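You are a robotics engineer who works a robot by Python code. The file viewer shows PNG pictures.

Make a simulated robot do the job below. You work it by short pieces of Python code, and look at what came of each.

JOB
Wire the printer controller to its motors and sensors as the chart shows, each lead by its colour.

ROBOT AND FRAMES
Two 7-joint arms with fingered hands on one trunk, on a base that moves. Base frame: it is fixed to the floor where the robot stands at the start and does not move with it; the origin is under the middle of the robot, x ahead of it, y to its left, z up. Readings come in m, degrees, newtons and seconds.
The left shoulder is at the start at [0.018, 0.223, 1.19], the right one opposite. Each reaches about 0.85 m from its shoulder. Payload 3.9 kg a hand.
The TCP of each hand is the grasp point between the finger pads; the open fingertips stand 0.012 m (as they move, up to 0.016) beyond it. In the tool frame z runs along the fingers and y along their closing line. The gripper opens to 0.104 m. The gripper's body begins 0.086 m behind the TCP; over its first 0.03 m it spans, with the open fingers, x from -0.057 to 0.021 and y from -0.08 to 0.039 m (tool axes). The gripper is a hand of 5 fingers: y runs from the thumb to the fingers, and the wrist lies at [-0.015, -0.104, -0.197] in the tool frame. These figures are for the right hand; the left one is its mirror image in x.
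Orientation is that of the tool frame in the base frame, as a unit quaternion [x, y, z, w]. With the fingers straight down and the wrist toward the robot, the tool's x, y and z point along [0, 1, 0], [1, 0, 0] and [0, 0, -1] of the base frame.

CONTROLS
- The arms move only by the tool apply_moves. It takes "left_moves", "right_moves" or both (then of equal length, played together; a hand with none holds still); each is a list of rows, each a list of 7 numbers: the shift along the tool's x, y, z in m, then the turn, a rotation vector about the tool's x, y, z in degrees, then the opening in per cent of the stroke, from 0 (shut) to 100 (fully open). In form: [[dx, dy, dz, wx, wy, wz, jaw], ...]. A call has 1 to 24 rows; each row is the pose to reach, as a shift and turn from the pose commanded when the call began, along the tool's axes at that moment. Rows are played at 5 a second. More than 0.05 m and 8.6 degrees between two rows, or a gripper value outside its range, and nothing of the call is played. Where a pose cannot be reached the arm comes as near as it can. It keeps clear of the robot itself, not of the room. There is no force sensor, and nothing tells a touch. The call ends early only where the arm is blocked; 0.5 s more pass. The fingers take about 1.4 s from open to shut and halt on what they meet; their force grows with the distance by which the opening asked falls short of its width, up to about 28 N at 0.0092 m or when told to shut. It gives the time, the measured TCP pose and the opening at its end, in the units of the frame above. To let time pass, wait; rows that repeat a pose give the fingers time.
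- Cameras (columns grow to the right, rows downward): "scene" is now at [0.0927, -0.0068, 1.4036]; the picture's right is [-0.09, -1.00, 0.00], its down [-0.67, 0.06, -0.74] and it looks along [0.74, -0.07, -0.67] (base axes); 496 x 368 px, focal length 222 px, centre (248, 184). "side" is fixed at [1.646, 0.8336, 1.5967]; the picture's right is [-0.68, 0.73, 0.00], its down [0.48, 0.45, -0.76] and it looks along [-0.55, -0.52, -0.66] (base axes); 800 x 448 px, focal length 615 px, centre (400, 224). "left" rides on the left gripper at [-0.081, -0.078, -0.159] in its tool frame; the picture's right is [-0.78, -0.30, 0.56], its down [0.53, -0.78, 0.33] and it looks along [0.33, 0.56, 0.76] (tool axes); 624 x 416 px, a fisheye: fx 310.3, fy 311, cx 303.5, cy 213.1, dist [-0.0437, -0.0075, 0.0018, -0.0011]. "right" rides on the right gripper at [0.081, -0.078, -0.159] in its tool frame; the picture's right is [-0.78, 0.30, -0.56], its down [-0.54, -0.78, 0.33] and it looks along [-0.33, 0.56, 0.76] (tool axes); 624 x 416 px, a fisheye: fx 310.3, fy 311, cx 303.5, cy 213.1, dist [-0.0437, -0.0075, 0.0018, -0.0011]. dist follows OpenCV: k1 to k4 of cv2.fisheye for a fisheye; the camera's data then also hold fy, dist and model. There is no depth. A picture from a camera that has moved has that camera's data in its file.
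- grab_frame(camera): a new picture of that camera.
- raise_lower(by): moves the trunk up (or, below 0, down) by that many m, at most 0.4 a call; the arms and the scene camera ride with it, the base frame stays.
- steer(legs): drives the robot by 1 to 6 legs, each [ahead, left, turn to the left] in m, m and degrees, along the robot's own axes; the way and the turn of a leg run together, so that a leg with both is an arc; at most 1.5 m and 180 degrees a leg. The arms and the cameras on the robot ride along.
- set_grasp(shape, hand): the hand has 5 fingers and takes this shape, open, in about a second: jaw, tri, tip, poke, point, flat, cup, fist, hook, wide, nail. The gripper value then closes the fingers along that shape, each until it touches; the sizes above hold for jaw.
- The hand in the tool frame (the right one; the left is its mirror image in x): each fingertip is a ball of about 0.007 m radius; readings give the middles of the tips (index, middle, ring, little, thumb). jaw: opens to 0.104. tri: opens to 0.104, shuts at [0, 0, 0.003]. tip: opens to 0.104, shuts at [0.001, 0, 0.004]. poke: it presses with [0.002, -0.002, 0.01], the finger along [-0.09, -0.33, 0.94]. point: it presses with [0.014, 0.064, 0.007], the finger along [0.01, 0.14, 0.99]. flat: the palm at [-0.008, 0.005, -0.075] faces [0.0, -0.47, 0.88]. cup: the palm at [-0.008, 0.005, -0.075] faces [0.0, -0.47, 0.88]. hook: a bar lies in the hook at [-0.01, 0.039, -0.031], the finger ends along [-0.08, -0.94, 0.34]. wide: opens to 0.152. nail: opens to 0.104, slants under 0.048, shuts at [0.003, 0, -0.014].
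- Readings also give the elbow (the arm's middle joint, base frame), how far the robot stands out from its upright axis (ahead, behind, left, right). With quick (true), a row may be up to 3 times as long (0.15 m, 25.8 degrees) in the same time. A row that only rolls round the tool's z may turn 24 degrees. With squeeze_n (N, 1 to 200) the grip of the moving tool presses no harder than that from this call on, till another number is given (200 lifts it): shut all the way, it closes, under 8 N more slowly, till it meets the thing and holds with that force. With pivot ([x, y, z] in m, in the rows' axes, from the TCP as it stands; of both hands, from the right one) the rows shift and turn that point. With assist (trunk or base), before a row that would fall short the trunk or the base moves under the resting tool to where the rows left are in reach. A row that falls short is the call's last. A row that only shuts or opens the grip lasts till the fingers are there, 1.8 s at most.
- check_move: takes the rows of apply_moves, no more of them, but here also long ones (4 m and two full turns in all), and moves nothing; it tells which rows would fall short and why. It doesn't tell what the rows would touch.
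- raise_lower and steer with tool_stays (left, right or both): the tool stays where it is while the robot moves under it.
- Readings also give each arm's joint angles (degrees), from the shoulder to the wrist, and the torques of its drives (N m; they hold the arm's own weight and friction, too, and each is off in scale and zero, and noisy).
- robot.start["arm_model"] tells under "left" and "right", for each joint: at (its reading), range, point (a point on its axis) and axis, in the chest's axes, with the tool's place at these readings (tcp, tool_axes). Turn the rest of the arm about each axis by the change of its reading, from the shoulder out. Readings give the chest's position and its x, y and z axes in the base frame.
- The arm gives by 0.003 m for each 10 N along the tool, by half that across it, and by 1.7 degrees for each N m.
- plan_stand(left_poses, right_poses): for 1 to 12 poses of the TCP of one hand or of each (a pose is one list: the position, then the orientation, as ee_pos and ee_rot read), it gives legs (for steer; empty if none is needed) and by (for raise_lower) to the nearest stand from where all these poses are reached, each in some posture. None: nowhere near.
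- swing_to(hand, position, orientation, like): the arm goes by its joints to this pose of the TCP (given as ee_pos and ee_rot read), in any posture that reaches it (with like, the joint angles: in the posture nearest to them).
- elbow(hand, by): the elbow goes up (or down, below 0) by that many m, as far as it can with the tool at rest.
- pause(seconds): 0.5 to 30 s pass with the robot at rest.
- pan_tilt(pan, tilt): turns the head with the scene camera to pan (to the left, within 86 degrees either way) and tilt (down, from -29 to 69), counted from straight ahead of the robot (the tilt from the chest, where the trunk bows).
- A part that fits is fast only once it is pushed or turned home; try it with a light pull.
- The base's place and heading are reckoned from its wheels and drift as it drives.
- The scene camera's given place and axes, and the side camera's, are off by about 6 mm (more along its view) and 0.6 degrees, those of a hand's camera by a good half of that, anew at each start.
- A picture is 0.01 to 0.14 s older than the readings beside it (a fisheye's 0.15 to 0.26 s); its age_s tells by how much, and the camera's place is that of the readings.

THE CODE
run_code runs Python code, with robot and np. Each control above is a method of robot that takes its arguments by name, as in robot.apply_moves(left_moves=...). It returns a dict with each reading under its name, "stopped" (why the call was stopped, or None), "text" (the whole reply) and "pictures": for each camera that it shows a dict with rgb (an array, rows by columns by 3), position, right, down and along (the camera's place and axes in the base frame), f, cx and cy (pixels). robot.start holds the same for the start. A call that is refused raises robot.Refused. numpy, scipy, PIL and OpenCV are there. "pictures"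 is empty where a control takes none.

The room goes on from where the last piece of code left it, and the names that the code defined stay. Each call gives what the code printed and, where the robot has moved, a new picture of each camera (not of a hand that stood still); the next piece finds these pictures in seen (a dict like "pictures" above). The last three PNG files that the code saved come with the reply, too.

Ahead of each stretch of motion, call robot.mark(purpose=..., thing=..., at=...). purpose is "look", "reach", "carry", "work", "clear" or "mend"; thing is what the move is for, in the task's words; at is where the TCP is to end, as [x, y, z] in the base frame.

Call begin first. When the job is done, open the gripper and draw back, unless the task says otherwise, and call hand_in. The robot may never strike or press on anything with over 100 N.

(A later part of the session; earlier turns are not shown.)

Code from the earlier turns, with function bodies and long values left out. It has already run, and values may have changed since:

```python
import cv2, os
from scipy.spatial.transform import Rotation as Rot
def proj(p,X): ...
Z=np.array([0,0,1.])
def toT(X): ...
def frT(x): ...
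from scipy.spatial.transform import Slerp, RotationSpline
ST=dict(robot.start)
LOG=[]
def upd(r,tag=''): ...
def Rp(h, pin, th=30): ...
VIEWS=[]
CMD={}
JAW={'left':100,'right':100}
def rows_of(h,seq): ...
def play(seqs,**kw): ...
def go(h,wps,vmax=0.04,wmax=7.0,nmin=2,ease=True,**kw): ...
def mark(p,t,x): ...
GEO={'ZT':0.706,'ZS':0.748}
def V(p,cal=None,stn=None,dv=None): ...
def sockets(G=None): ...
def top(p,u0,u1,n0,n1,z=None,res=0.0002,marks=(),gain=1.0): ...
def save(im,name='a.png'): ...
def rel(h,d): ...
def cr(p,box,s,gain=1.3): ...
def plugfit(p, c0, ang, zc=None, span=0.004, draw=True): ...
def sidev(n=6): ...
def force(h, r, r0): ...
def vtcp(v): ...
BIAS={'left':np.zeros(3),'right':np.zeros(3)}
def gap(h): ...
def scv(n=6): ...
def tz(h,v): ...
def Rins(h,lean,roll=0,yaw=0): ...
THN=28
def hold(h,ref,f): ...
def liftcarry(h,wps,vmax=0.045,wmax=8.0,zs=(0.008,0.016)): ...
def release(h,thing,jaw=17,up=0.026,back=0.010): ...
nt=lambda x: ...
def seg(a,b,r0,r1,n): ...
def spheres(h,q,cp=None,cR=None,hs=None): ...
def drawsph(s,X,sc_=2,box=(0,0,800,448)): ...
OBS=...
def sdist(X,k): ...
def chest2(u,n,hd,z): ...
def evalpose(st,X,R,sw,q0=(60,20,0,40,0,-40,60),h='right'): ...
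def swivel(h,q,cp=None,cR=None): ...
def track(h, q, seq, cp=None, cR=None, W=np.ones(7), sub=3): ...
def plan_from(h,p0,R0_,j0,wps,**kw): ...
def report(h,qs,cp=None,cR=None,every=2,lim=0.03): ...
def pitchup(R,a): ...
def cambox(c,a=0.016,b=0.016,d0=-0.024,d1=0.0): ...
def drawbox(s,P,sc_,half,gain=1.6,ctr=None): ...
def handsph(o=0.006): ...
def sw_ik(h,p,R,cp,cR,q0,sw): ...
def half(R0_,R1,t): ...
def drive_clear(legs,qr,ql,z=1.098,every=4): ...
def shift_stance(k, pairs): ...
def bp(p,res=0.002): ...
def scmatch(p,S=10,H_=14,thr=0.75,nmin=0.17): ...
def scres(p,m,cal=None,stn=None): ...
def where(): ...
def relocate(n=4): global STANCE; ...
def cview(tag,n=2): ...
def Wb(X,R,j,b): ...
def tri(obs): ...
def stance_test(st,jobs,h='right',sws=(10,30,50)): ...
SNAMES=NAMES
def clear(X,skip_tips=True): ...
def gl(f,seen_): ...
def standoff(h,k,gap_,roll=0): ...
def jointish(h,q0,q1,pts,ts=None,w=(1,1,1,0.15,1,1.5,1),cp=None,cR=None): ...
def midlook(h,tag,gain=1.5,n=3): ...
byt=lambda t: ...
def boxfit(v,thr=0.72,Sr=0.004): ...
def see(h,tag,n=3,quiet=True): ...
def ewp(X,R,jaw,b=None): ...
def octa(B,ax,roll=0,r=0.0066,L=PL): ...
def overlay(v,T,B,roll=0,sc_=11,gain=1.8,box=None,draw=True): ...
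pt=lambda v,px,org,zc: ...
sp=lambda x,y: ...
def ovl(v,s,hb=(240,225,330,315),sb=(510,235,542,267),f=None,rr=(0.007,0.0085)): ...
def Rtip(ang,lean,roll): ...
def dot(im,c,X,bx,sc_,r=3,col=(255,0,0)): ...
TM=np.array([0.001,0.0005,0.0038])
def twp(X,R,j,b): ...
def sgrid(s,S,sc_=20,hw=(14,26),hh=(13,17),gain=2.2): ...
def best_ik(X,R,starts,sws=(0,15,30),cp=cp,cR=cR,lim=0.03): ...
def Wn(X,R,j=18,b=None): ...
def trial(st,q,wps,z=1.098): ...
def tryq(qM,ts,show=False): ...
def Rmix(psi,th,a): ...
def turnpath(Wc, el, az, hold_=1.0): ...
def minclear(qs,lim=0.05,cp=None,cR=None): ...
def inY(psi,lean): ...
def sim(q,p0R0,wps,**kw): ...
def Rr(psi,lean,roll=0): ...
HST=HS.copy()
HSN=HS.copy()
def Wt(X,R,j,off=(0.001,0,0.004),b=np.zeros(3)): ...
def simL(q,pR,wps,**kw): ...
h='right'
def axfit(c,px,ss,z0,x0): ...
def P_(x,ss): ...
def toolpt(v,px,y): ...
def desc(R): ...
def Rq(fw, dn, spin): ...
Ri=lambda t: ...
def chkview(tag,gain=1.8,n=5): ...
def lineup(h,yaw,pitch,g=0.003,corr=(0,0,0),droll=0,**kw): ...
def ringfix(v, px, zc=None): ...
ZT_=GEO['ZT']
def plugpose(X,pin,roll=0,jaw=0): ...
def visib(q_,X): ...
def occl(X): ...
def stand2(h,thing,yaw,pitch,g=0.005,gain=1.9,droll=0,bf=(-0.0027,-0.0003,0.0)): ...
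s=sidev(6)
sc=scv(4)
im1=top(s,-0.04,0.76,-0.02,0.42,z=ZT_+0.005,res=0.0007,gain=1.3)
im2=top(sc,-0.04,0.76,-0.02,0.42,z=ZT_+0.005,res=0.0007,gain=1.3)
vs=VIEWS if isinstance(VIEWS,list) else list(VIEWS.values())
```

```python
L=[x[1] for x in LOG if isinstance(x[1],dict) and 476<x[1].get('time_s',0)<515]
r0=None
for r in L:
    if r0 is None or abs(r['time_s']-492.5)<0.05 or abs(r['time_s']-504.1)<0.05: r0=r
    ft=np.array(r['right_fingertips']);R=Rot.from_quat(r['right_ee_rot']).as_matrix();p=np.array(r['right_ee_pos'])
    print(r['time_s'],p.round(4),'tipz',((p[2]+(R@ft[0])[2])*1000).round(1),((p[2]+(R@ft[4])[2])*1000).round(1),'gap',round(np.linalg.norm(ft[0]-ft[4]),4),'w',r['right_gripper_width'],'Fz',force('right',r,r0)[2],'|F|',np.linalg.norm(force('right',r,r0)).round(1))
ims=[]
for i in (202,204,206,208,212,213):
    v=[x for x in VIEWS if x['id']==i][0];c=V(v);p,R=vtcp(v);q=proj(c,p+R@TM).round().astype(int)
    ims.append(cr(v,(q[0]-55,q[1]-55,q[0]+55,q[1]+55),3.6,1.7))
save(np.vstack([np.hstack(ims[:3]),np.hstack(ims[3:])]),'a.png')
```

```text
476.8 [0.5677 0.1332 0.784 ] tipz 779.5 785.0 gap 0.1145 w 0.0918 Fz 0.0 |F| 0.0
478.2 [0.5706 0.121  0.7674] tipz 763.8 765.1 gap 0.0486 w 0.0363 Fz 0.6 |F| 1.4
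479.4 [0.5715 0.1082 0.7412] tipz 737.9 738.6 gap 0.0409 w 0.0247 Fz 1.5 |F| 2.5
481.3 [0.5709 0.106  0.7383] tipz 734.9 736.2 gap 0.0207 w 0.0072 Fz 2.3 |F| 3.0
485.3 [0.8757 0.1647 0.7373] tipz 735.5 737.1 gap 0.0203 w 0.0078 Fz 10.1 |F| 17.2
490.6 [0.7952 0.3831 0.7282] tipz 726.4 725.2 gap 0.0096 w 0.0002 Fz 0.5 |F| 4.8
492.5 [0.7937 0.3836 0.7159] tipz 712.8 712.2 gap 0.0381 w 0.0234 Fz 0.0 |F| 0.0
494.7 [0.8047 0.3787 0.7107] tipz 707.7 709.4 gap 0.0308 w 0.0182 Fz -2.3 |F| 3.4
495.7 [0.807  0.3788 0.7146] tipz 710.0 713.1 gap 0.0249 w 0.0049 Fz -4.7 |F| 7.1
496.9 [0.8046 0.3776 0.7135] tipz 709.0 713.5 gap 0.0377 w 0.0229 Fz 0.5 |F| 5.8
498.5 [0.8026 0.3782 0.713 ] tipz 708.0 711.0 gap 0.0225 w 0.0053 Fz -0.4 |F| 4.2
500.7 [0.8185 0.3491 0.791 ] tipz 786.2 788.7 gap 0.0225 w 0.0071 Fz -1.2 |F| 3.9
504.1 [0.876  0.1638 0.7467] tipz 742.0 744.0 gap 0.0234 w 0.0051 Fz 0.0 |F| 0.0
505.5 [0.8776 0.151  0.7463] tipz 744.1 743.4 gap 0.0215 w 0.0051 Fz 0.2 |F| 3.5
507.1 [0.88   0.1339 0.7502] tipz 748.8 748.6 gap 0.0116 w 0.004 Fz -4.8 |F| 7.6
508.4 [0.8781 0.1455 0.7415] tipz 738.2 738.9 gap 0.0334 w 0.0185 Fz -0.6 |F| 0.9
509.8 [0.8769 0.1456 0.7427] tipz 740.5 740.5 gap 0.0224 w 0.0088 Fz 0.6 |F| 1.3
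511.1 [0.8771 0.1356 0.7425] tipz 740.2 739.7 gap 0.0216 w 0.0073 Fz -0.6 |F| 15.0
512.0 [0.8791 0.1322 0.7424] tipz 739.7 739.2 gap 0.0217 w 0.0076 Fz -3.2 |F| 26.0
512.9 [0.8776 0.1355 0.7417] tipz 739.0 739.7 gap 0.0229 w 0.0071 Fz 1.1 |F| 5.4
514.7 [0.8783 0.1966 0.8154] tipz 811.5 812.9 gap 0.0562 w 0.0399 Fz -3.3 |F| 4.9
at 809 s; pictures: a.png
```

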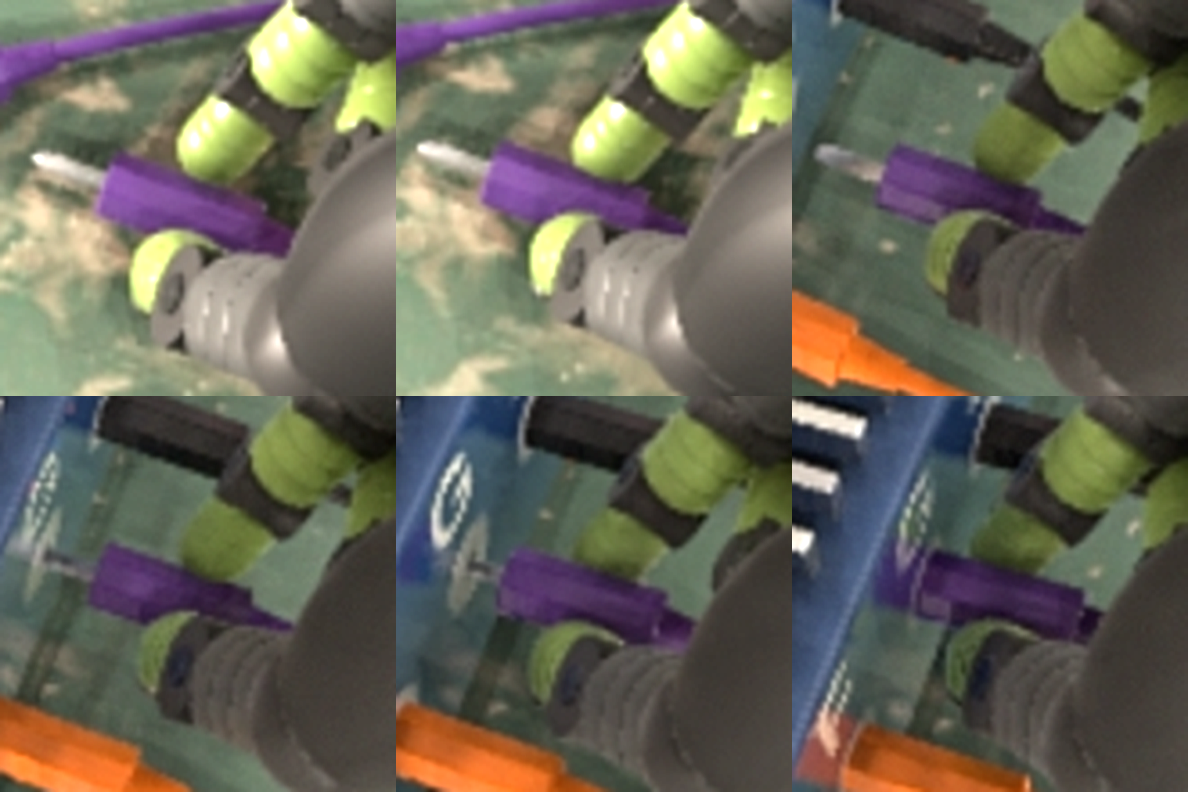

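```python
S=sockets();q0=np.array(ST['right_joint angles']);Y2=np.array([0.287,0.343,ZT_+0.0061]);ang=22
R0=CMD[h][1];w0=(rel(h,[0,0.012,0.028]),R0,18)
Rh=Rtip(ang,27,0);dY=np.array([np.cos(np.radians(ang)),np.sin(np.radians(ang)),0])
hv=twp(Y2-dY*0.005+[0,0,0.036],Rh,40,BIAS[h])
w1=(frT(np.array([0.645,0.075,0.80])),Rins(h,28,-16,12),20)
w2=(frT(np.array([0.40,0.27,0.80])),Rp(h,-10,27),30)
s_,qs=sim(q0,CMD[h],[w0,w1,w2,hv],vmax=0.045,wmax=8)
q1=qs[-1]
pk=twp(Y2-dY*0.005+[0,0,0.0014],Rh,20,BIAS[h])
up=twp(Y2+[0.01,-0.01,0.04],Rh,0,BIAS[h])
m1=twp([0.385,0.17,0.79],Rtip(-45,27,2),0,BIAS[h])
m2=twp([0.40,0.085,0.765],Rtip(-74,27,2),0,BIAS[h])
e=twp(S['D']+[0,0.033,0],Rtip(-90,27,4),0,BIAS[h]);e2=twp(S['D']+[0,0.018,0],Rtip(-90,27,4),0,BIAS[h])
s2,qs2=sim(q1,hv[:2],[pk]);s3,qs3=sim(qs2[-1],pk[:2],[up,m1,m2]);s4,qs4=sim(qs3[-1],m2[:2],[e,e2])
print(visib(qs3[-1],np.array([0.407,0.06,0.765])),visib(qs4[-1],S['D']+[0,0.005,0]))
print(list(OBS.keys()))
```

```text
rows 19 sw [17, 26, 36, 57, 83, 86, 92] 92 {'boxes': (0.007, 'thumb', 0)} q4max 138.0 q6 -110.0 -27.0 end [-64.  39.  54. 109. 111. -50. -29.]
  rows 3 sw [92] 93 {} q4max 108.0 q6 -49.0 -48.0 end [-60.  39.  48. 105. 110. -48. -33.]
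  rows 18 sw [93, 92, 88, 75, 71, 61] 57 {} q4max 130.0 q6 -99.0 -33.0 end [ 18.  50. -12. 105.   9. -99. 124.]
  rows 5 sw [55, 46] 46 {'boxes': (0.015, 'idx', 5)} q4max 104.0 q6 -103.0 -99.0 end [ 36.  39. -19.  80.   1. -99. 129.]
(np.float64(0.017), 'thumb') (np.float64(-0.011), 'thumb')
['table', 'wall', 'board', 'sill', 'frame', 'boxes', 'neigh']
at 809 s; pictures: none, as the robot has not moved
```

```python
print([j['range'] for j in robot.start['arm_model']['right']['joints']] if 'joints' in robot.start['arm_model']['right'] else robot.start['arm_model']['right'])
for q_ in qs: print(q_.round(),round(swivel(h,q_)))
r=robot.check_move(right_moves=rows_of(h,s_));print(r['text'][:600])
```

```text
{'at': [-5.26, 0.17, -8.51, 143.31, -5.85, -99.66, 5.28], 'range': [[-66.0, 170.0], [-23.0, 147.0], [-147.0, 147.0], [2.0, 144.0], [-164.0, 164.0], [-115.0, 115.0], [-172.0, 172.0]], 'point': [[0.0403, -0.1543, 0.0005], [0.0403, -0.2238, 0.0005], [0.0313, -0.224, -0.0974], [0.0299, -0.2216, -0.3276], [0.1087, -0.2105, -0.2689], [0.2448, -0.1919, -0.116], [0.2792, -0.1919, -0.1589]], 'axis': [[0.0, -1.0, -0.0006], [-0.9958, -0.0001, 0.0919], [-0.0919, -0.0023, -0.9958], [0.1476, -0.989, -0.0114], [0.6622, 0.0903, 0.7439], [0.072, -0.9958, 0.0568], [0.6242, 0.0005, -0.7812]], 'slides': [False, False, False, False, False, False, False], 'tcp': [0.3548, -0.1768, -0.3102], 'tool_axes': [[-0.0001, 1.0, 0.0006], [0.9996, 0.0001, 0.0284], [0.0284, 0.0006, -0.9996]]}
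[ 52.  10. -14.  63.  -4. -97. 141.] 17
[  50.   10.  -15.   72.   -5. -104.  140.] 18
[  48.   12.  -19.   79.   -7. -107.  136.] 22
[  45.   15.  -22.   86.   -8. -109.  132.] 26
[  41.   19.  -23.   95.   -6. -110.  127.] 29
[  36.   24.  -23.  104.   -4. -109.  122.] 32
[  30.   29.  -21.  112.   -0. -107.  117.] 36
[  24.   35.  -19.  120.    4. -104.  113.] 41
[ 15.  42. -14. 126.   9. -98. 110.] 48
[  4.  50.  -7. 132.  15. -90. 107.] 57
[-13.  58.   6. 136.  20. -79. 105.] 68
[-35.  59.  24. 138.  24. -66.  98.] 77
[-52.  54.  39. 138.  32. -53.  85.] 83
[-65.  50.  50. 136.  43. -40.  69.] 90
[-66.  48.  58. 132.  63. -27.  46.] 88
[-66.  39.  62. 128. 107. -32.  -6.] 86
[-66.  40.  55. 117. 103. -40. -14.] 92
[-65.  39.  54. 112. 109. -47. -25.] 93
[-64.  39.  54. 109. 111. -50. -29.] 92
every row is in reach
right fingertips at the last pose, as now bent (base frame): [[0.817, 0.422, 0.759], [0.782, 0.418, 0.792], [0.765, 0.411, 0.792], [0.753, 0.406, 0.791], [0.803, 0.439, 0.758]]
at 809 s; pictures: scene, side
```

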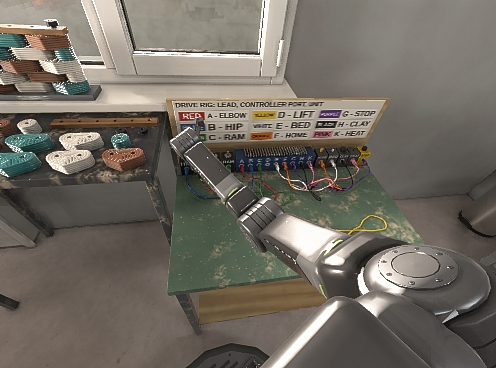

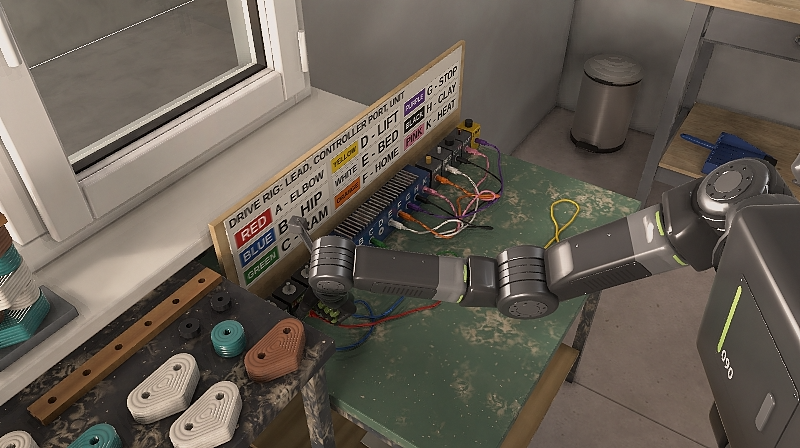

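```python
for sw in(10,30,50,70):
    for qi in ([0,20,0,110,0,-60,30],[-30,30,40,110,100,-50,-29]):
        q_,e_=sw_ik(h,pk[0],pk[1],None,None,np.array(qi,float),sw);print(sw,q_.round(),round(e_,3))
for nm,(a1,a2) in dict(a=((0.635,0.075,0.80,15),(0.42,0.20,0.79,10)),b=((0.635,0.075,0.79,25),(0.38,0.17,0.785,15)),c=((0.635,0.075,0.79,10),(0.36,0.20,0.785,-30)),d=((0.635,0.075,0.79,30),(0.45,0.2,0.77,22))).items():
    w1=(frT(np.array(a1[:3])),Rins(h,28,-14,a1[3]),20);w2=(frT(np.array(a2[:3])),Rp(h,a2[3],27),30)
    print(nm);s_,qs=sim(q0,CMD[h],[w0,w1,w2,hv],vmax=0.045,wmax=8);print('   q1min',min(x[0] for x in qs).round())
```

```text
10 [  -0.   10.   79.  105.   58. -113.  -40.] 0.0
10 [  -0.   10.   79.  105.   58. -113.  -40.] 0.0
30 [-15.  14.  70. 105.  71. -98. -33.] 0.0
30 [-15.  14.  70. 105.  71. -98. -33.] 0.0
50 [-30.  20.  61. 105.  83. -82. -29.] 0.0
50 [-30.  20.  61. 105.  83. -82. -29.] 0.0
70 [-44.  29.  54. 105.  94. -66. -29.] 0.0
70 [-44.  29.  54. 105.  94. -66. -29.] 0.0
a
  rows 22 sw [17, 26, 37, 50, 71, 91, 90, 90] 90 {'boxes': (0.007, 'thumb', 0)} q4max 120.0 q6 -108.0 -34.0 end [-62.  39.  54. 109. 109. -51. -29.]
   q1min -62.0
b
  rows 22 sw [17, 26, 37, 52, 78, 94, 86, 87] 87 {'boxes': (0.007, 'thumb', 0)} q4max 114.0 q6 -104.0 -28.0 end [-60.  37.  55. 109. 107. -54. -28.]
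   q1min -60.0
c
  rows 19 sw [17, 27, 42, 70, 90, 93, 93] 93 {'boxes': (0.007, 'thumb', 0)} q4max 128.0 q6 -110.0 -17.0 end [-65.  40.  54. 109. 111. -49. -30.]
   q1min -66.0
d
  rows 24 sw [17, 25, 35, 48, 65, 93, 154, 178] -175 {'boxes': (0.007, 'thumb', 0)} q4max 113.0 q6 -104.0 51.0 end [-15. 116. -72. 109.  71.  51.  45.]
   q1min -17.0
at 809 s; pictures: none, as the robot has not moved
```

```python
w0=release(h,'red lead',jaw=16,up=0.028,back=0.012)
w1=(frT(np.array([0.637,0.075,0.795])),Rins(h,28,-14,25),22);w2=(frT(np.array([0.38,0.18,0.79])),Rp(h,12,27),30)
mark('reach','yellow lead',hv[0])
r=go(h,[w0,w1,w2,hv],vmax=0.045,wmax=8)
print(ST['right_joint angles'],swivel(h,np.array(ST['right_joint angles'])))
```

```text
right T [0.6645 0.0144 0.7301] err mm [-3.5  0.7  0.9] deg 0.36 w 0.0113 t 810.1
 right T [0.2766 0.3386 0.7447] err mm [-2.4 -0.7  0.6] deg 0.3 w 0.0409 t 815.8
[-50.3, 32.3, 56.6, 108.5, 99.1, -63.0, -24.9] 74.91719536606537
at 816 s; pictures: scene, right, side
```

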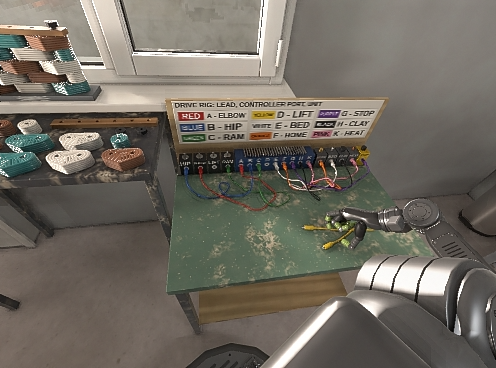

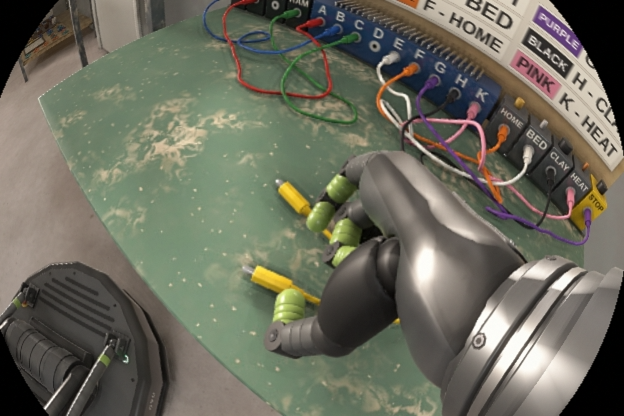

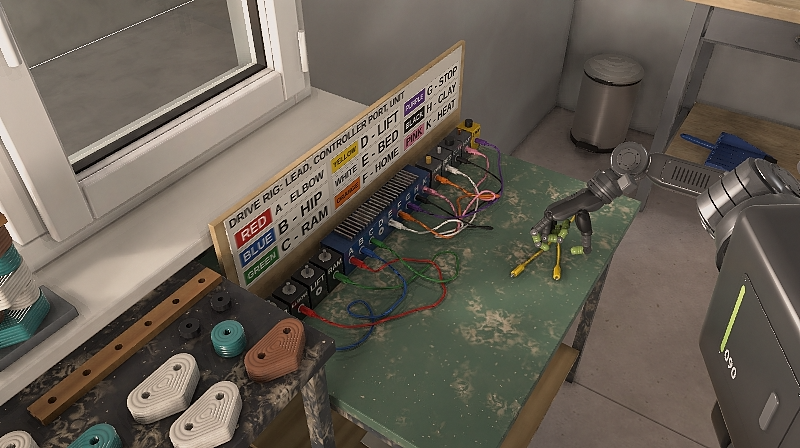

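```python
r=upd(robot.set_grasp(shape='tip',hand='right'),'grasp');JAW[h]=100;HS=HST
a=see(h,'hover',5)
f2=plugfit(a,Y2[:2],22)
print(ST['right_fingertips'],ST['right_gripper_width'])
s=sidev(6)
save(np.hstack([f2[2],top(a,0.24,0.36,0.25,0.39,res=0.0003,gain=1.3)[:466]]),'a.png')
save(top(s,0.0,0.76,-0.02,0.42,z=ZT_+0.005,res=0.0007,gain=1.4),'b.png')
```

```text
seen TCP [0.2787 0.3365 0.7443] -cmd mm [-0.3 -2.8  0.2] rot [-0.4 -0.  -0.1] rings 1 table 138
 plug [0.2891 0.3435 0.7048] pin 17.3 score 0.49
[[0.0007, 0.0589, 0.0018], [-0.0093, -0.0044, -0.047], [-0.0253, -0.007, -0.0557], [-0.0353, -0.0082, -0.0615], [0.0018, -0.059, 0.003]] 0.0935
at 817 s; pictures: scene, right, side, a.png, b.png
```

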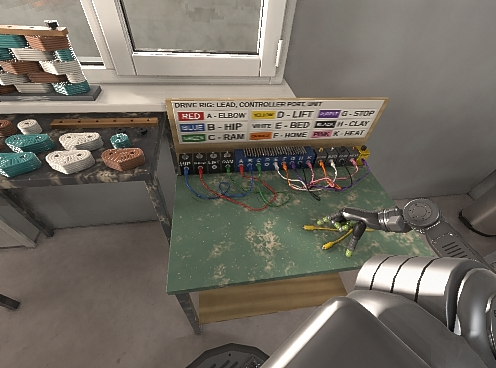

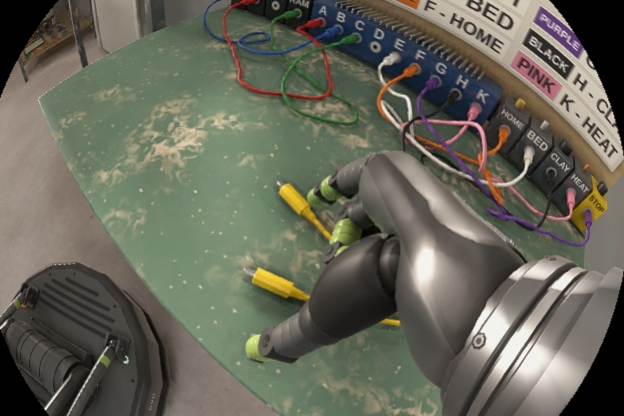

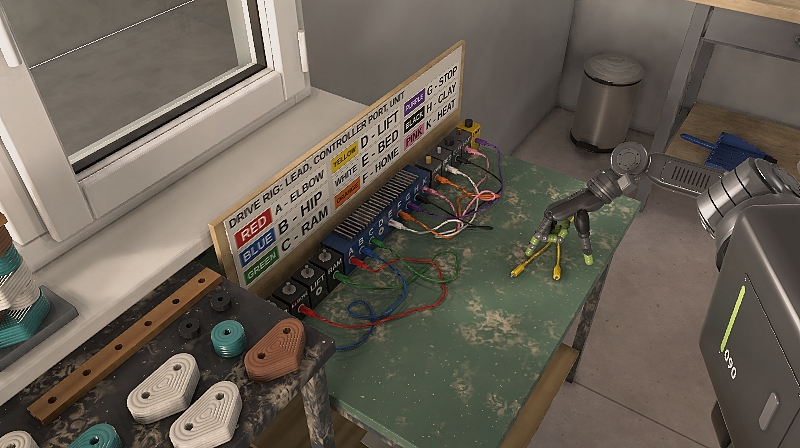

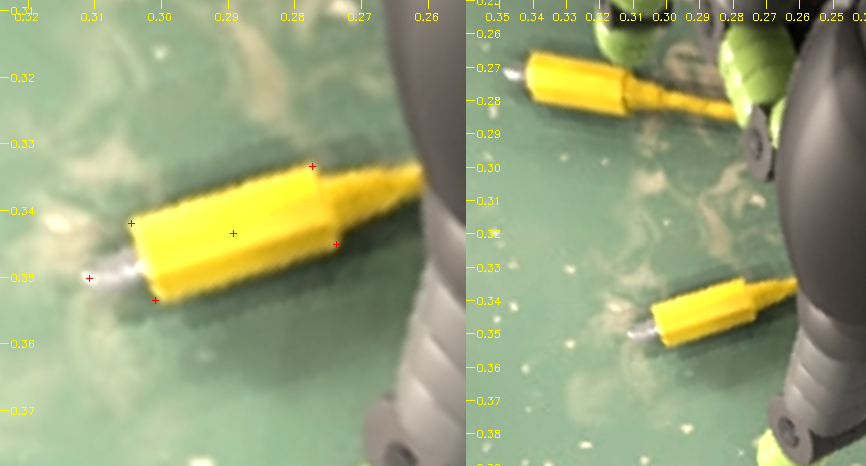

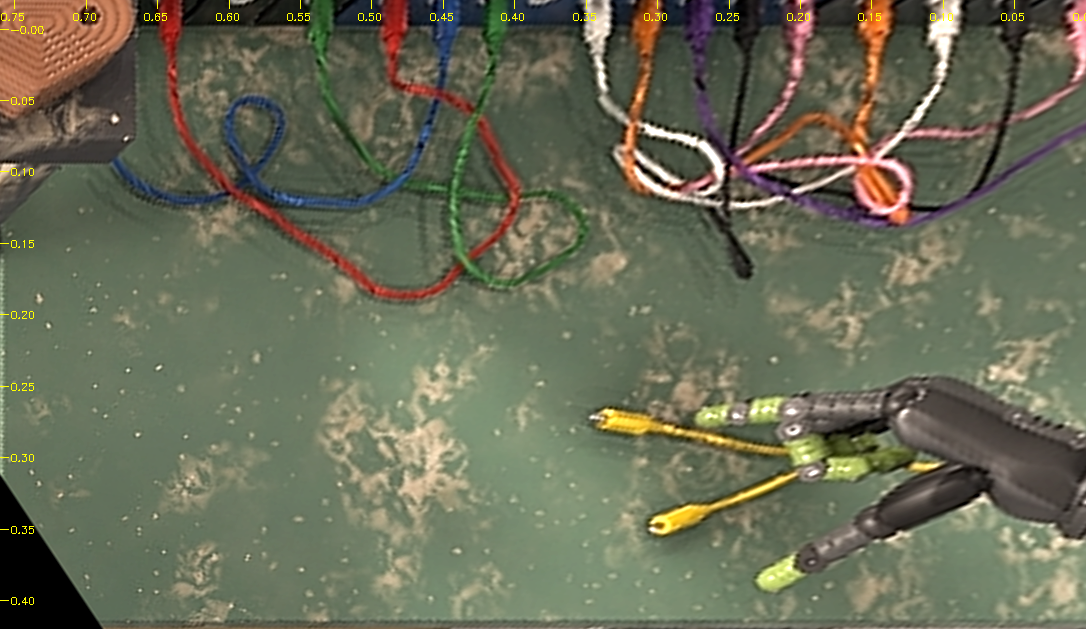

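```python
C,ang=f2[0],f2[1];dY=np.array([np.cos(np.radians(ang)),np.sin(np.radians(ang)),0]);Rk=Rtip(ang,28,-1)
G=C-dY*0.005;G[2]=ZT_+0.0077;b=np.array([0.0,-0.0023,0.0])
pk=twp(G,Rk,21,b);mark('reach','yellow lead',pk[0]);r0=dict(ST)
p0,R0=CMD[h];sl=Slerp([0,1],Rot.from_matrix([R0,Rk]));seq=[]
for t,z,j in((0.35,0.032,78),(0.7,0.026,56),(0.95,0.018,36),(1,0.010,23),(1,0.004,21),(1,0.001,21),(1,0,21)):
    p=p0+(pk[0]-p0)*t;p[2]=pk[0][2]+z;seq.append((p,sl(t).as_matrix(),j))
r=play({h:seq});print(force(h,r,r0))
d1=see(h,'tipdown',4);tz(h,d1);f3=plugfit(d1,C[:2],ang)
p_,R_=vtcp(d1);ft=np.array(ST['right_fingertips']);e_=np.cross(Z,dY)
for i in(0,4):
    X=p_+R_@ft[i]-f3[0];print(i,'along',round(X@dY*1000,1),'across',round(X@e_*1000,1),'up',round(X[2]*1000,1))
save(f3[2],'a.png')
```

```text
right T [0.2797 0.3423 0.7105] err mm [-2.  -1.7  1.1] deg 0.35 w 0.0224 t 818.6
[ 1.2 -1.5 -3.2]
 seen TCP [0.2809 0.3412 0.7104] -cmd mm [-0.8 -2.8  1. ] rot [-0.1  0.   0.3] rings 1 table 174
 tips z [10.7 10.8] gap 0.0217 [0.0016, 0.0094, 0.0017] [0.0017, -0.0123, 0.002]
 plug [0.2887 0.3445 0.7048] pin 23.5 score 0.46
0 along -6.2 across -10.1 up 4.7
4 along -6.1 across 11.6 up 4.8
at 819 s; pictures: scene, right, side, a.png
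```

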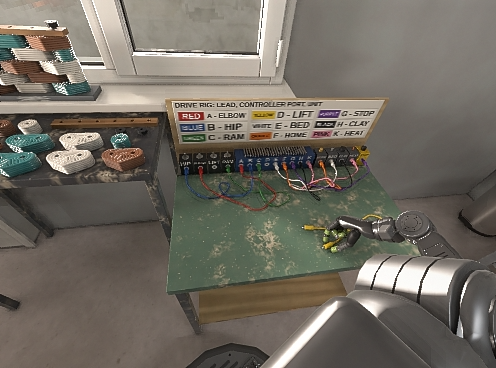

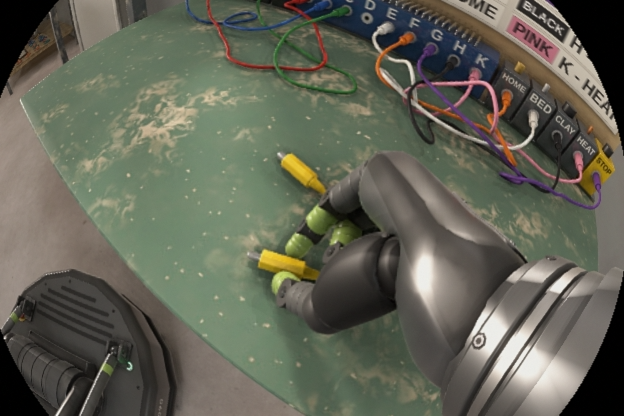

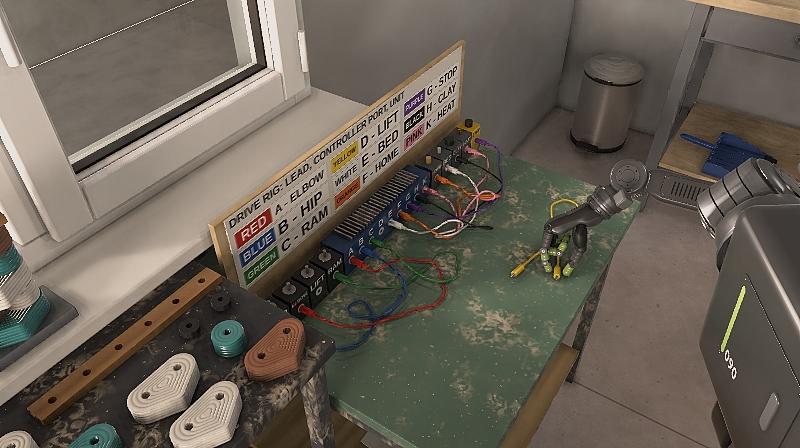

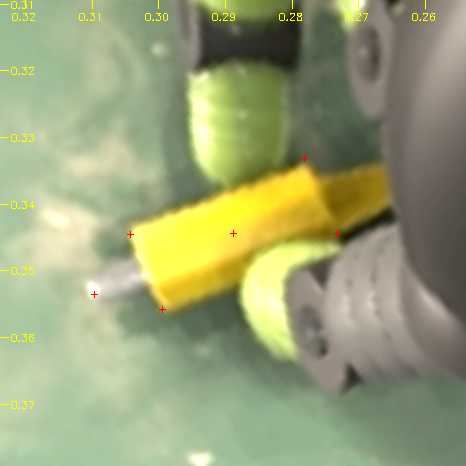

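```python
r=robot.grab_frame(camera='right');print({k:v for k,v in r.items() if 'right' in k and k not in('pictures',)})
ims=[]
for i in (201,203,204,d1['id']):
    v=[x for x in VIEWS if x['id']==i][0];c=V(v);p,R=vtcp(v);q=proj(c,p+R@TM).round().astype(int)
    im=cr(v,(q[0]-55,q[1]-65,q[0]+55,q[1]+45),4,1.3)
    for t in np.array(v['st']['right_fingertips'])[[0,4]]:
        qq=(proj(c,p+R@t)+.5-[q[0]-55,q[1]-65])*4;cv2.circle(im,(int(qq[0]),int(qq[1])),4,(255,0,0),-1)
    ims.append(im)
save(np.vstack([np.hstack(ims[:2]),np.hstack(ims[2:])]),'a.png')
s=sidev(10);q=proj(V(s),f3[0]).round().astype(int);save(cr(s,(q[0]-35,q[1]-45,q[0]+35,q[1]+20),12,1.6),'b.png')
```

```text
{}
at 819 s; pictures: a.png, b.png
```

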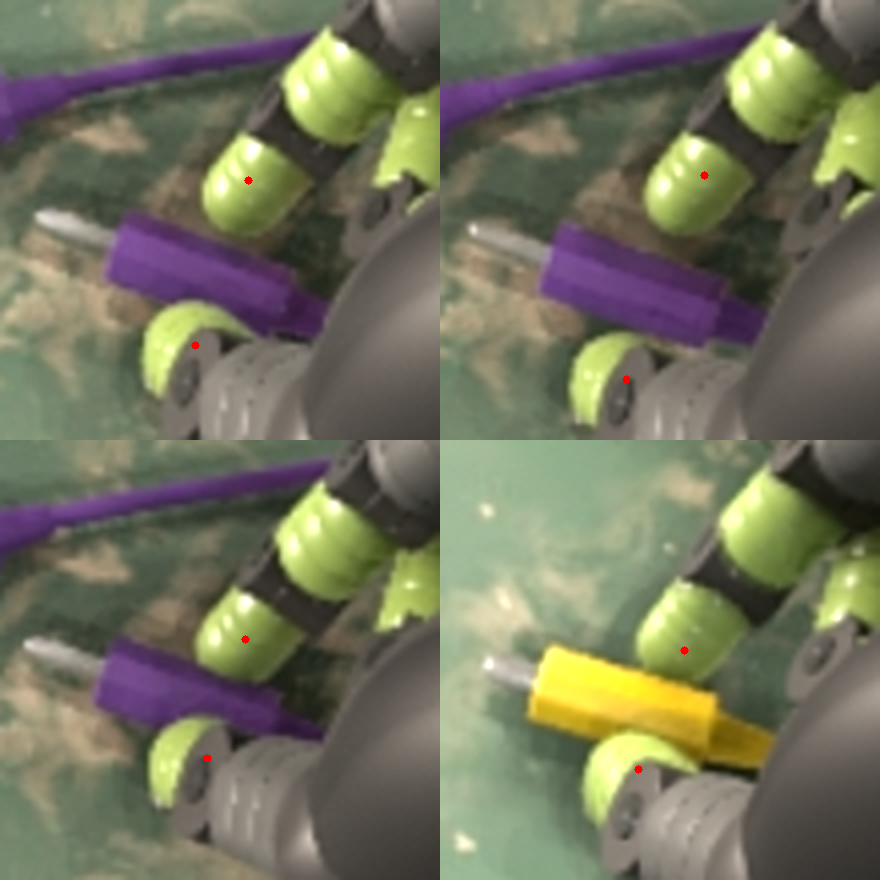

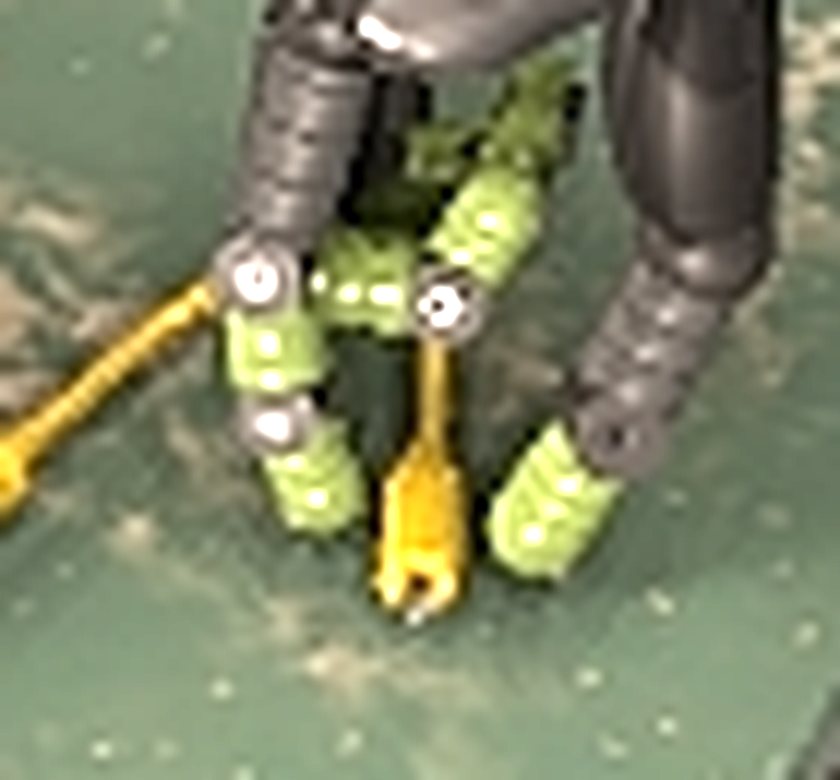

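```python
r=upd(robot.pause(seconds=0.5),'pause');print(ST['right_fingertips'],ST['right_gripper_width'],force(h,r,r0),toT(np.array(ST['right_ee_pos'])))
d1=see(h,'tipdown',4);tz(h,d1);f3=plugfit(d1,C[:2],23)
dY=np.array([np.cos(np.radians(f3[1])),np.sin(np.radians(f3[1])),0])
p_,R_=vtcp(d1);ft=np.array(ST['right_fingertips']);e_=np.cross(Z,dY)
for i in(0,4):
    X=p_+R_@ft[i]-f3[0];print(i,'along',round(X@dY*1000,1),'across',round(X@e_*1000,1),'up',round(X[2]*1000,1))
save(f3[2],'a.png')
```

```text
[[0.0015, 0.0197, 0.0046], [-0.0092, -0.0037, -0.0467], [-0.0261, -0.0068, -0.0563], [-0.0362, -0.0085, -0.0621], [0.0002, -0.022, 0.0036]] 0.0219 [ 1.3 -1.5 -8.1] [0.2803 0.3423 0.7127]
 seen TCP [0.2815 0.3411 0.7126] -cmd mm [-0.2 -2.9  3.2] rot [-0.2 -0.   0.4] rings 1 table 220
 tips z [10.2 11. ] gap 0.0417 [0.0015, 0.0197, 0.0046] [0.0002, -0.022, 0.0036]
 plug [0.2876 0.3432 0.7048] pin 15.3 score 0.51
0 along -2.1 across -19.9 up 4.2
4 along -5.5 across 21.7 up 5.0
at 820 s; pictures: scene, side, a.png
```

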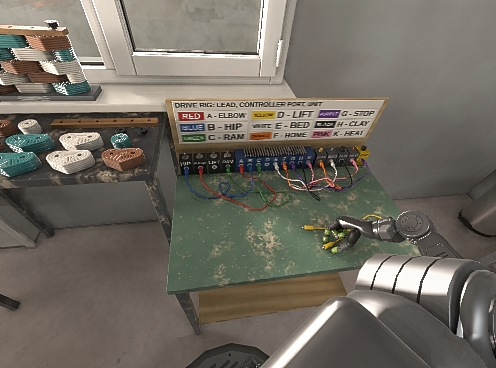

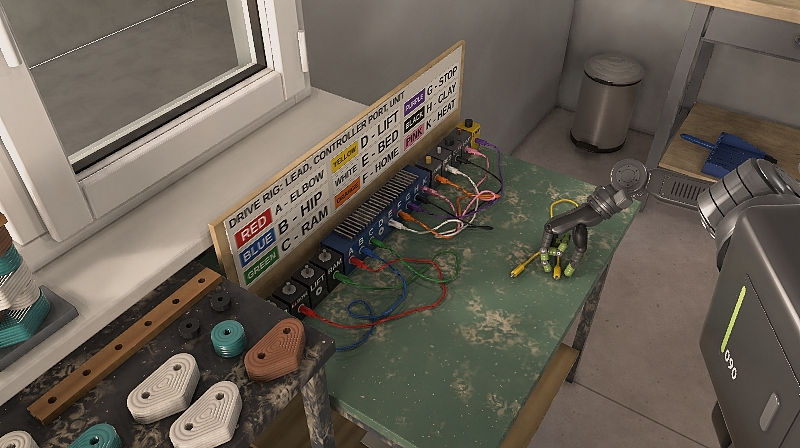

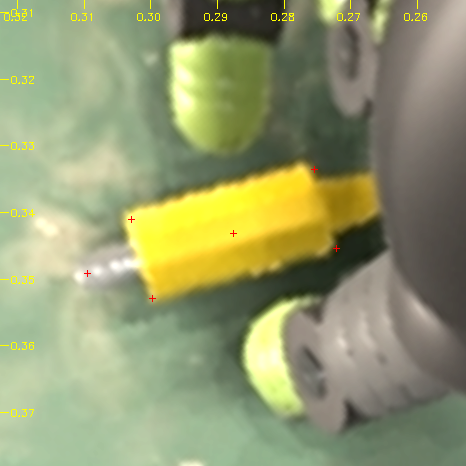

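```python
p=rel(h,-dY*0.001-e_*0.0007+[0,0,0.0021]);R=CMD[h][1];mark('reach','yellow lead',p)
r=play({h:[(p,R,21),(p,R,0)]},squeeze_n=5);print(gap(h),force(h,r,r0),ST['right_fingertips'][0],ST['right_fingertips'][4])
r=play({h:[(p,R,0)]},squeeze_n=9);print(gap(h),force(h,r,r0))
ref=see(h,'ref',4);tz(h,ref);f3=plugfit(ref,f3[0][:2],17)
dY=np.array([np.cos(np.radians(f3[1])),np.sin(np.radians(f3[1])),0])
p_,R_=vtcp(ref);ft=np.array(ST['right_fingertips']);e_=np.cross(Z,dY)
for i in(0,4):
    X=p_+R_@ft[i]-f3[0];print(i,'along',round(X@dY*1000,1),'across',round(X@e_*1000,1),'up',round(X[2]*1000,1))
save(f3[2],'a.png')
s=sidev(10);q=proj(V(s),f3[0]).round().astype(int);save(cr(s,(q[0]-35,q[1]-45,q[0]+35,q[1]+20),12,1.6),'b.png')
for v in VIEWS[-40:]:
    if v.get('tag')=='ref': print(v['id'],end='');tz(h,v) if False else print(((np.array([vtcp(v)[0]+vtcp(v)[1]@np.array(t) for t in v['st']['right_fingertips']])[[0,4],2]-ZT_)*1000).round(1))
```

```text
right T [0.2788 0.3426 0.7125] err mm [-2.1 -0.5  1. ] deg 0.27 w 0.0041 t 820.4
0.0252 [ 1.3 -0.9 -3.6] [0.001, 0.011, 0.0049] [0.0011, -0.0142, 0.0039]
 right T [0.2781 0.3426 0.7116] err mm [-2.8 -0.4  0.1] deg 0.27 w 0.0077 t 821.4
0.0236 [ 1.  -0.8 -1.9]
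 seen TCP [0.2797 0.3401 0.7121] -cmd mm [-1.2 -2.9  0.6] rot [-0.   0.1  0.4] rings 1 table 252
 tips z [10.4 11.4] gap 0.0236 [0.0013, 0.0101, 0.0037] [0.0018, -0.0135, 0.0033]
 plug [0.2885 0.3437 0.7048] pin 20.3 score 0.4
0 along -7.1 across -10.5 up 4.4
4 along -5.7 across 13.0 up 5.4
288[8.8 9.9]
301[9.2 9.3]
310[10.4 11.4]
at 821 s; pictures: scene, right, side, a.png, b.png
```

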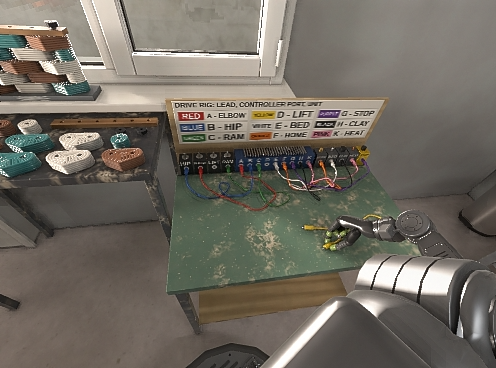

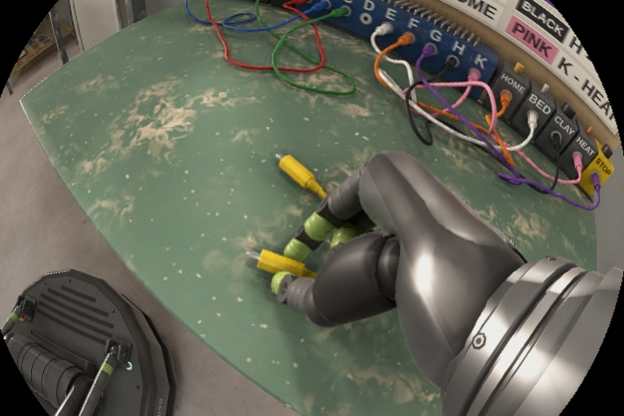

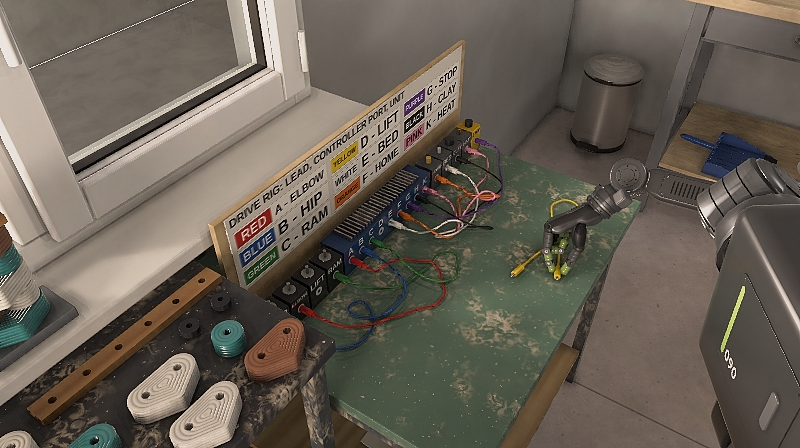

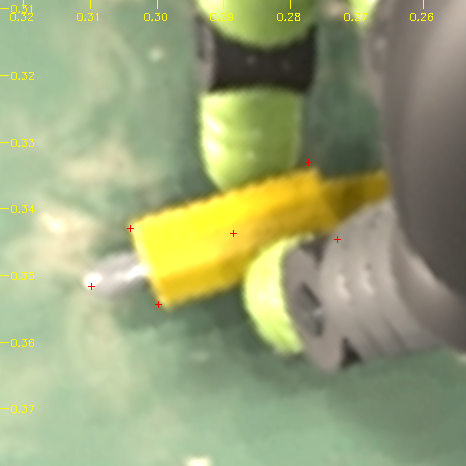

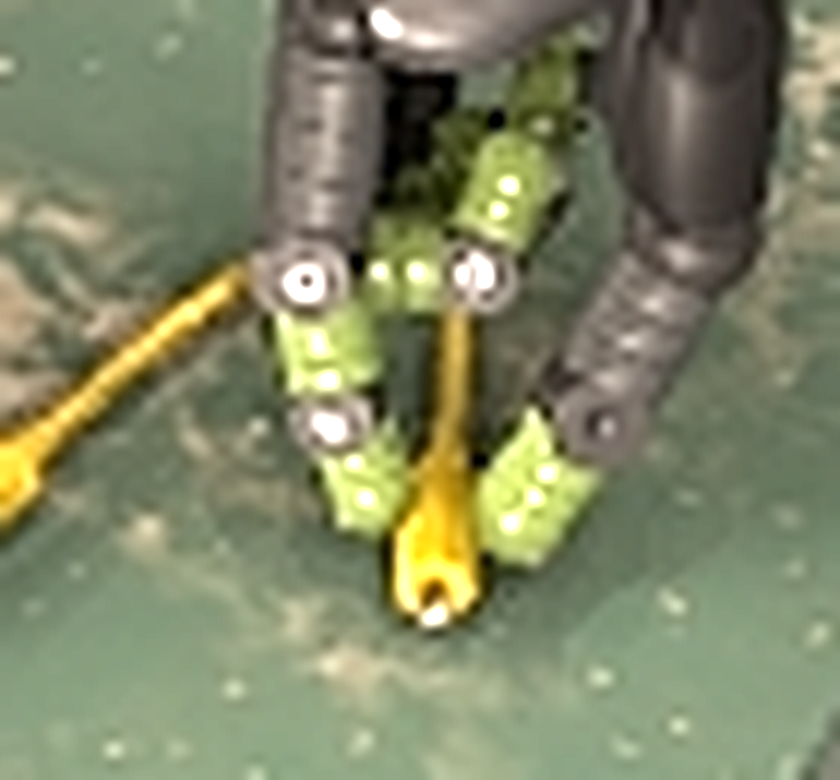

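```python
H=hold(h,ref,f3);H['k']='D'
s=sidev(8);sc=scv(8)
rows=[]
for z in (0.705,0.72,0.735):
    rows.append(np.hstack([top(x,0.33,0.53,0.0,0.2,z=z,res=0.0006,gain=g_)[:333,:333] for x,g_ in((s,1.6),(a,1.3),(sc,1.3))]))
save(np.vstack(rows),'a.png')
```

```text
in tool [ 0.005  -0.0006  0.0108] [ 0.8822 -0.045   0.4687]
 grip 20.7 mm behind the front
at 821 s; pictures: a.png
```

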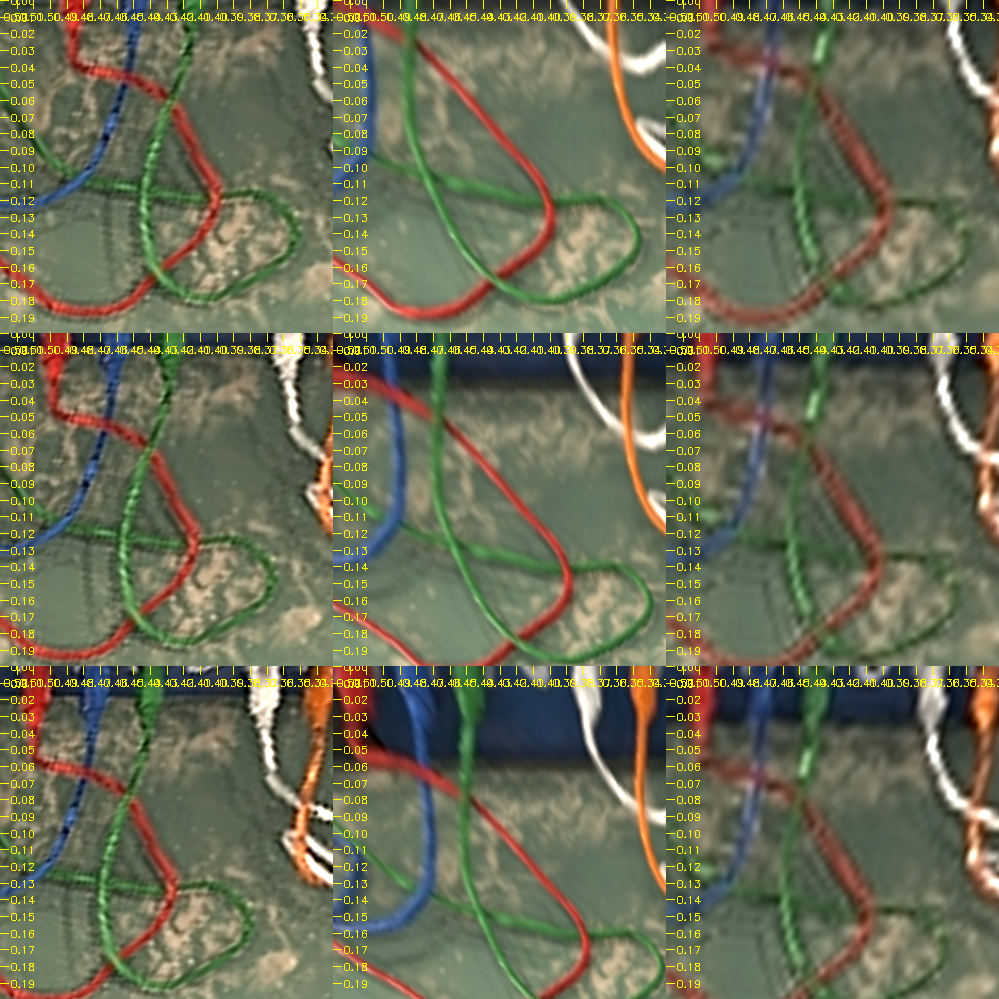

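```python
q1=np.array(ST['right_joint angles']);S=sockets()
wps=[plugpose([0.305,0.325,0.752],10,0),plugpose([0.385,0.19,0.785],-42,0),plugpose([0.402,0.10,0.768],-68,0),plugpose([0.404,0.066,0.752],-75,0)]
seq=liftcarry(h,wps,vmax=0.04,wmax=7);qs=track(h,q1,seq,sub=1);print(len(seq),[round(swivel(h,x)) for x in qs[::3]],minclear(qs,0.035),qs[-1].round())
for pin in(-70,-75,-80):
  for rl in(4,0,-6):
    w=plugpose([0.404,0.066,0.752],pin,rl);q_=track(h,qs[-1],[w],sub=2)[-1];d_=np.array([np.cos(np.radians(pin)),np.sin(np.radians(pin)),0]);Xc=np.array([0.404,0.066,0.752])
    print(pin,rl,visib(q_,Xc+d_*0.023),visib(q_,Xc+d_*0.014))
# neighbour clearance at D
for rl in(-4,0,4,8):
    w=plugpose(S['D']+[0,0.0145,0],-90,rl);q_=track(h,qs[-1],[w],sub=3)[-1];X=spheres(h,q_);out=[]
    for k in 'EC':
        pts=np.array([S[k]+[0,t,0] for t in np.linspace(0,0.06,31)]);rad=np.where(pts[:,1]<0.029,0.0061,np.where(pts[:,1]<0.04,0.004,0.002))
        D_=np.linalg.norm(X[:,None,:3]-pts[None],axis=2)-X[:,3:4]-rad[None];i=np.unravel_index(D_.argmin(),D_.shape);out.append((k,round(D_.min(),4),SNAMES[i[0]],i[0]))
    print(rl,out,minclear([q_],0.02))
```

```text
18 [76, 75, 69, 53, 40, 30] {} [ 20.  27.   4. 100. -15. -98. 105.]
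-70 4 (np.float64(0.015), 'thumb') (np.float64(0.007), 'thumb')
-70 0 (np.float64(0.014), 'thumb') (np.float64(0.006), 'thumb')
-70 -6 (np.float64(0.014), 'thumb') (np.float64(0.005), 'thumb')
-75 4 (np.float64(0.013), 'thumb') (np.float64(0.006), 'thumb')
-75 0 (np.float64(0.012), 'thumb') (np.float64(0.004), 'thumb')
-75 -6 (np.float64(0.011), 'thumb') (np.float64(0.003), 'thumb')
-80 4 (np.float64(0.011), 'thumb') (np.float64(0.004), 'thumb')
-80 0 (np.float64(0.009), 'thumb') (np.float64(0.002), 'thumb')
-80 -6 (np.float64(0.008), 'thumb') (np.float64(0.0), 'thumb')
-4 [('E', np.float64(-0.0012), 'idx', np.int64(12)), ('C', np.float64(-0.0049), 'thumb', np.int64(26))] {'boxes': (0.012, 'thumb', 0)}
0 [('E', np.float64(-0.0008), 'idx', np.int64(12)), ('C', np.float64(-0.0058), 'thumb', np.int64(26))] {'boxes': (0.012, 'thumb', 0)}
4 [('E', np.float64(-0.0001), 'idx', np.int64(12)), ('C', np.float64(-0.0064), 'thumb', np.int64(26))] {'boxes': (0.012, 'thumb', 0)}
8 [('E', np.float64(0.0008), 'idx', np.int64(12)), ('C', np.float64(-0.0065), 'thumb', np.int64(26))] {'boxes': (0.012, 'thumb', 0)}
at 821 s; pictures: none, as the robot has not moved
```

```python
mark('carry','yellow lead',seq[-1][0]);r=play({h:seq});print(ST['right_joint angles'])
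midlook(h,'mid',gain=1.4,n=4)
```

```text
right T [0.4016 0.0749 0.761 ] err mm [-2.1 -1.   2.1] deg 0.2 w 0.008 t 826.2
[20.2, 22.3, 8.9, 100.5, -19.5, -96.0, 99.3]
  dv [-2.1  1.1 -1.7 -3.3 -1.5 -1.3] tab [12, 12, 10] {'D': (0.94, [-0.0, 0.0])}
 fin fit -cmd mm [-0.1 -1.4  0.8] dv [-3.1  0.6 -1.3 -5.7  1.1 -2.6] rings ['D'] fins 34 rms 0.34
 seen TCP [0.4037 0.0745 0.7597] -cmd mm [-0.1 -1.4  0.8] rot [ 0.2 -0.3 -0. ] rings 1 table 34
 gap 0.0236 rigid T [0.4124 0.0435 0.7524] 15.0 -0.1 cam [0.476 0.096 0.937]
 fingertip shift (tool) mm [0. 0. 0.]
at 826 s; pictures: scene, right, side, a.png, b.png
```

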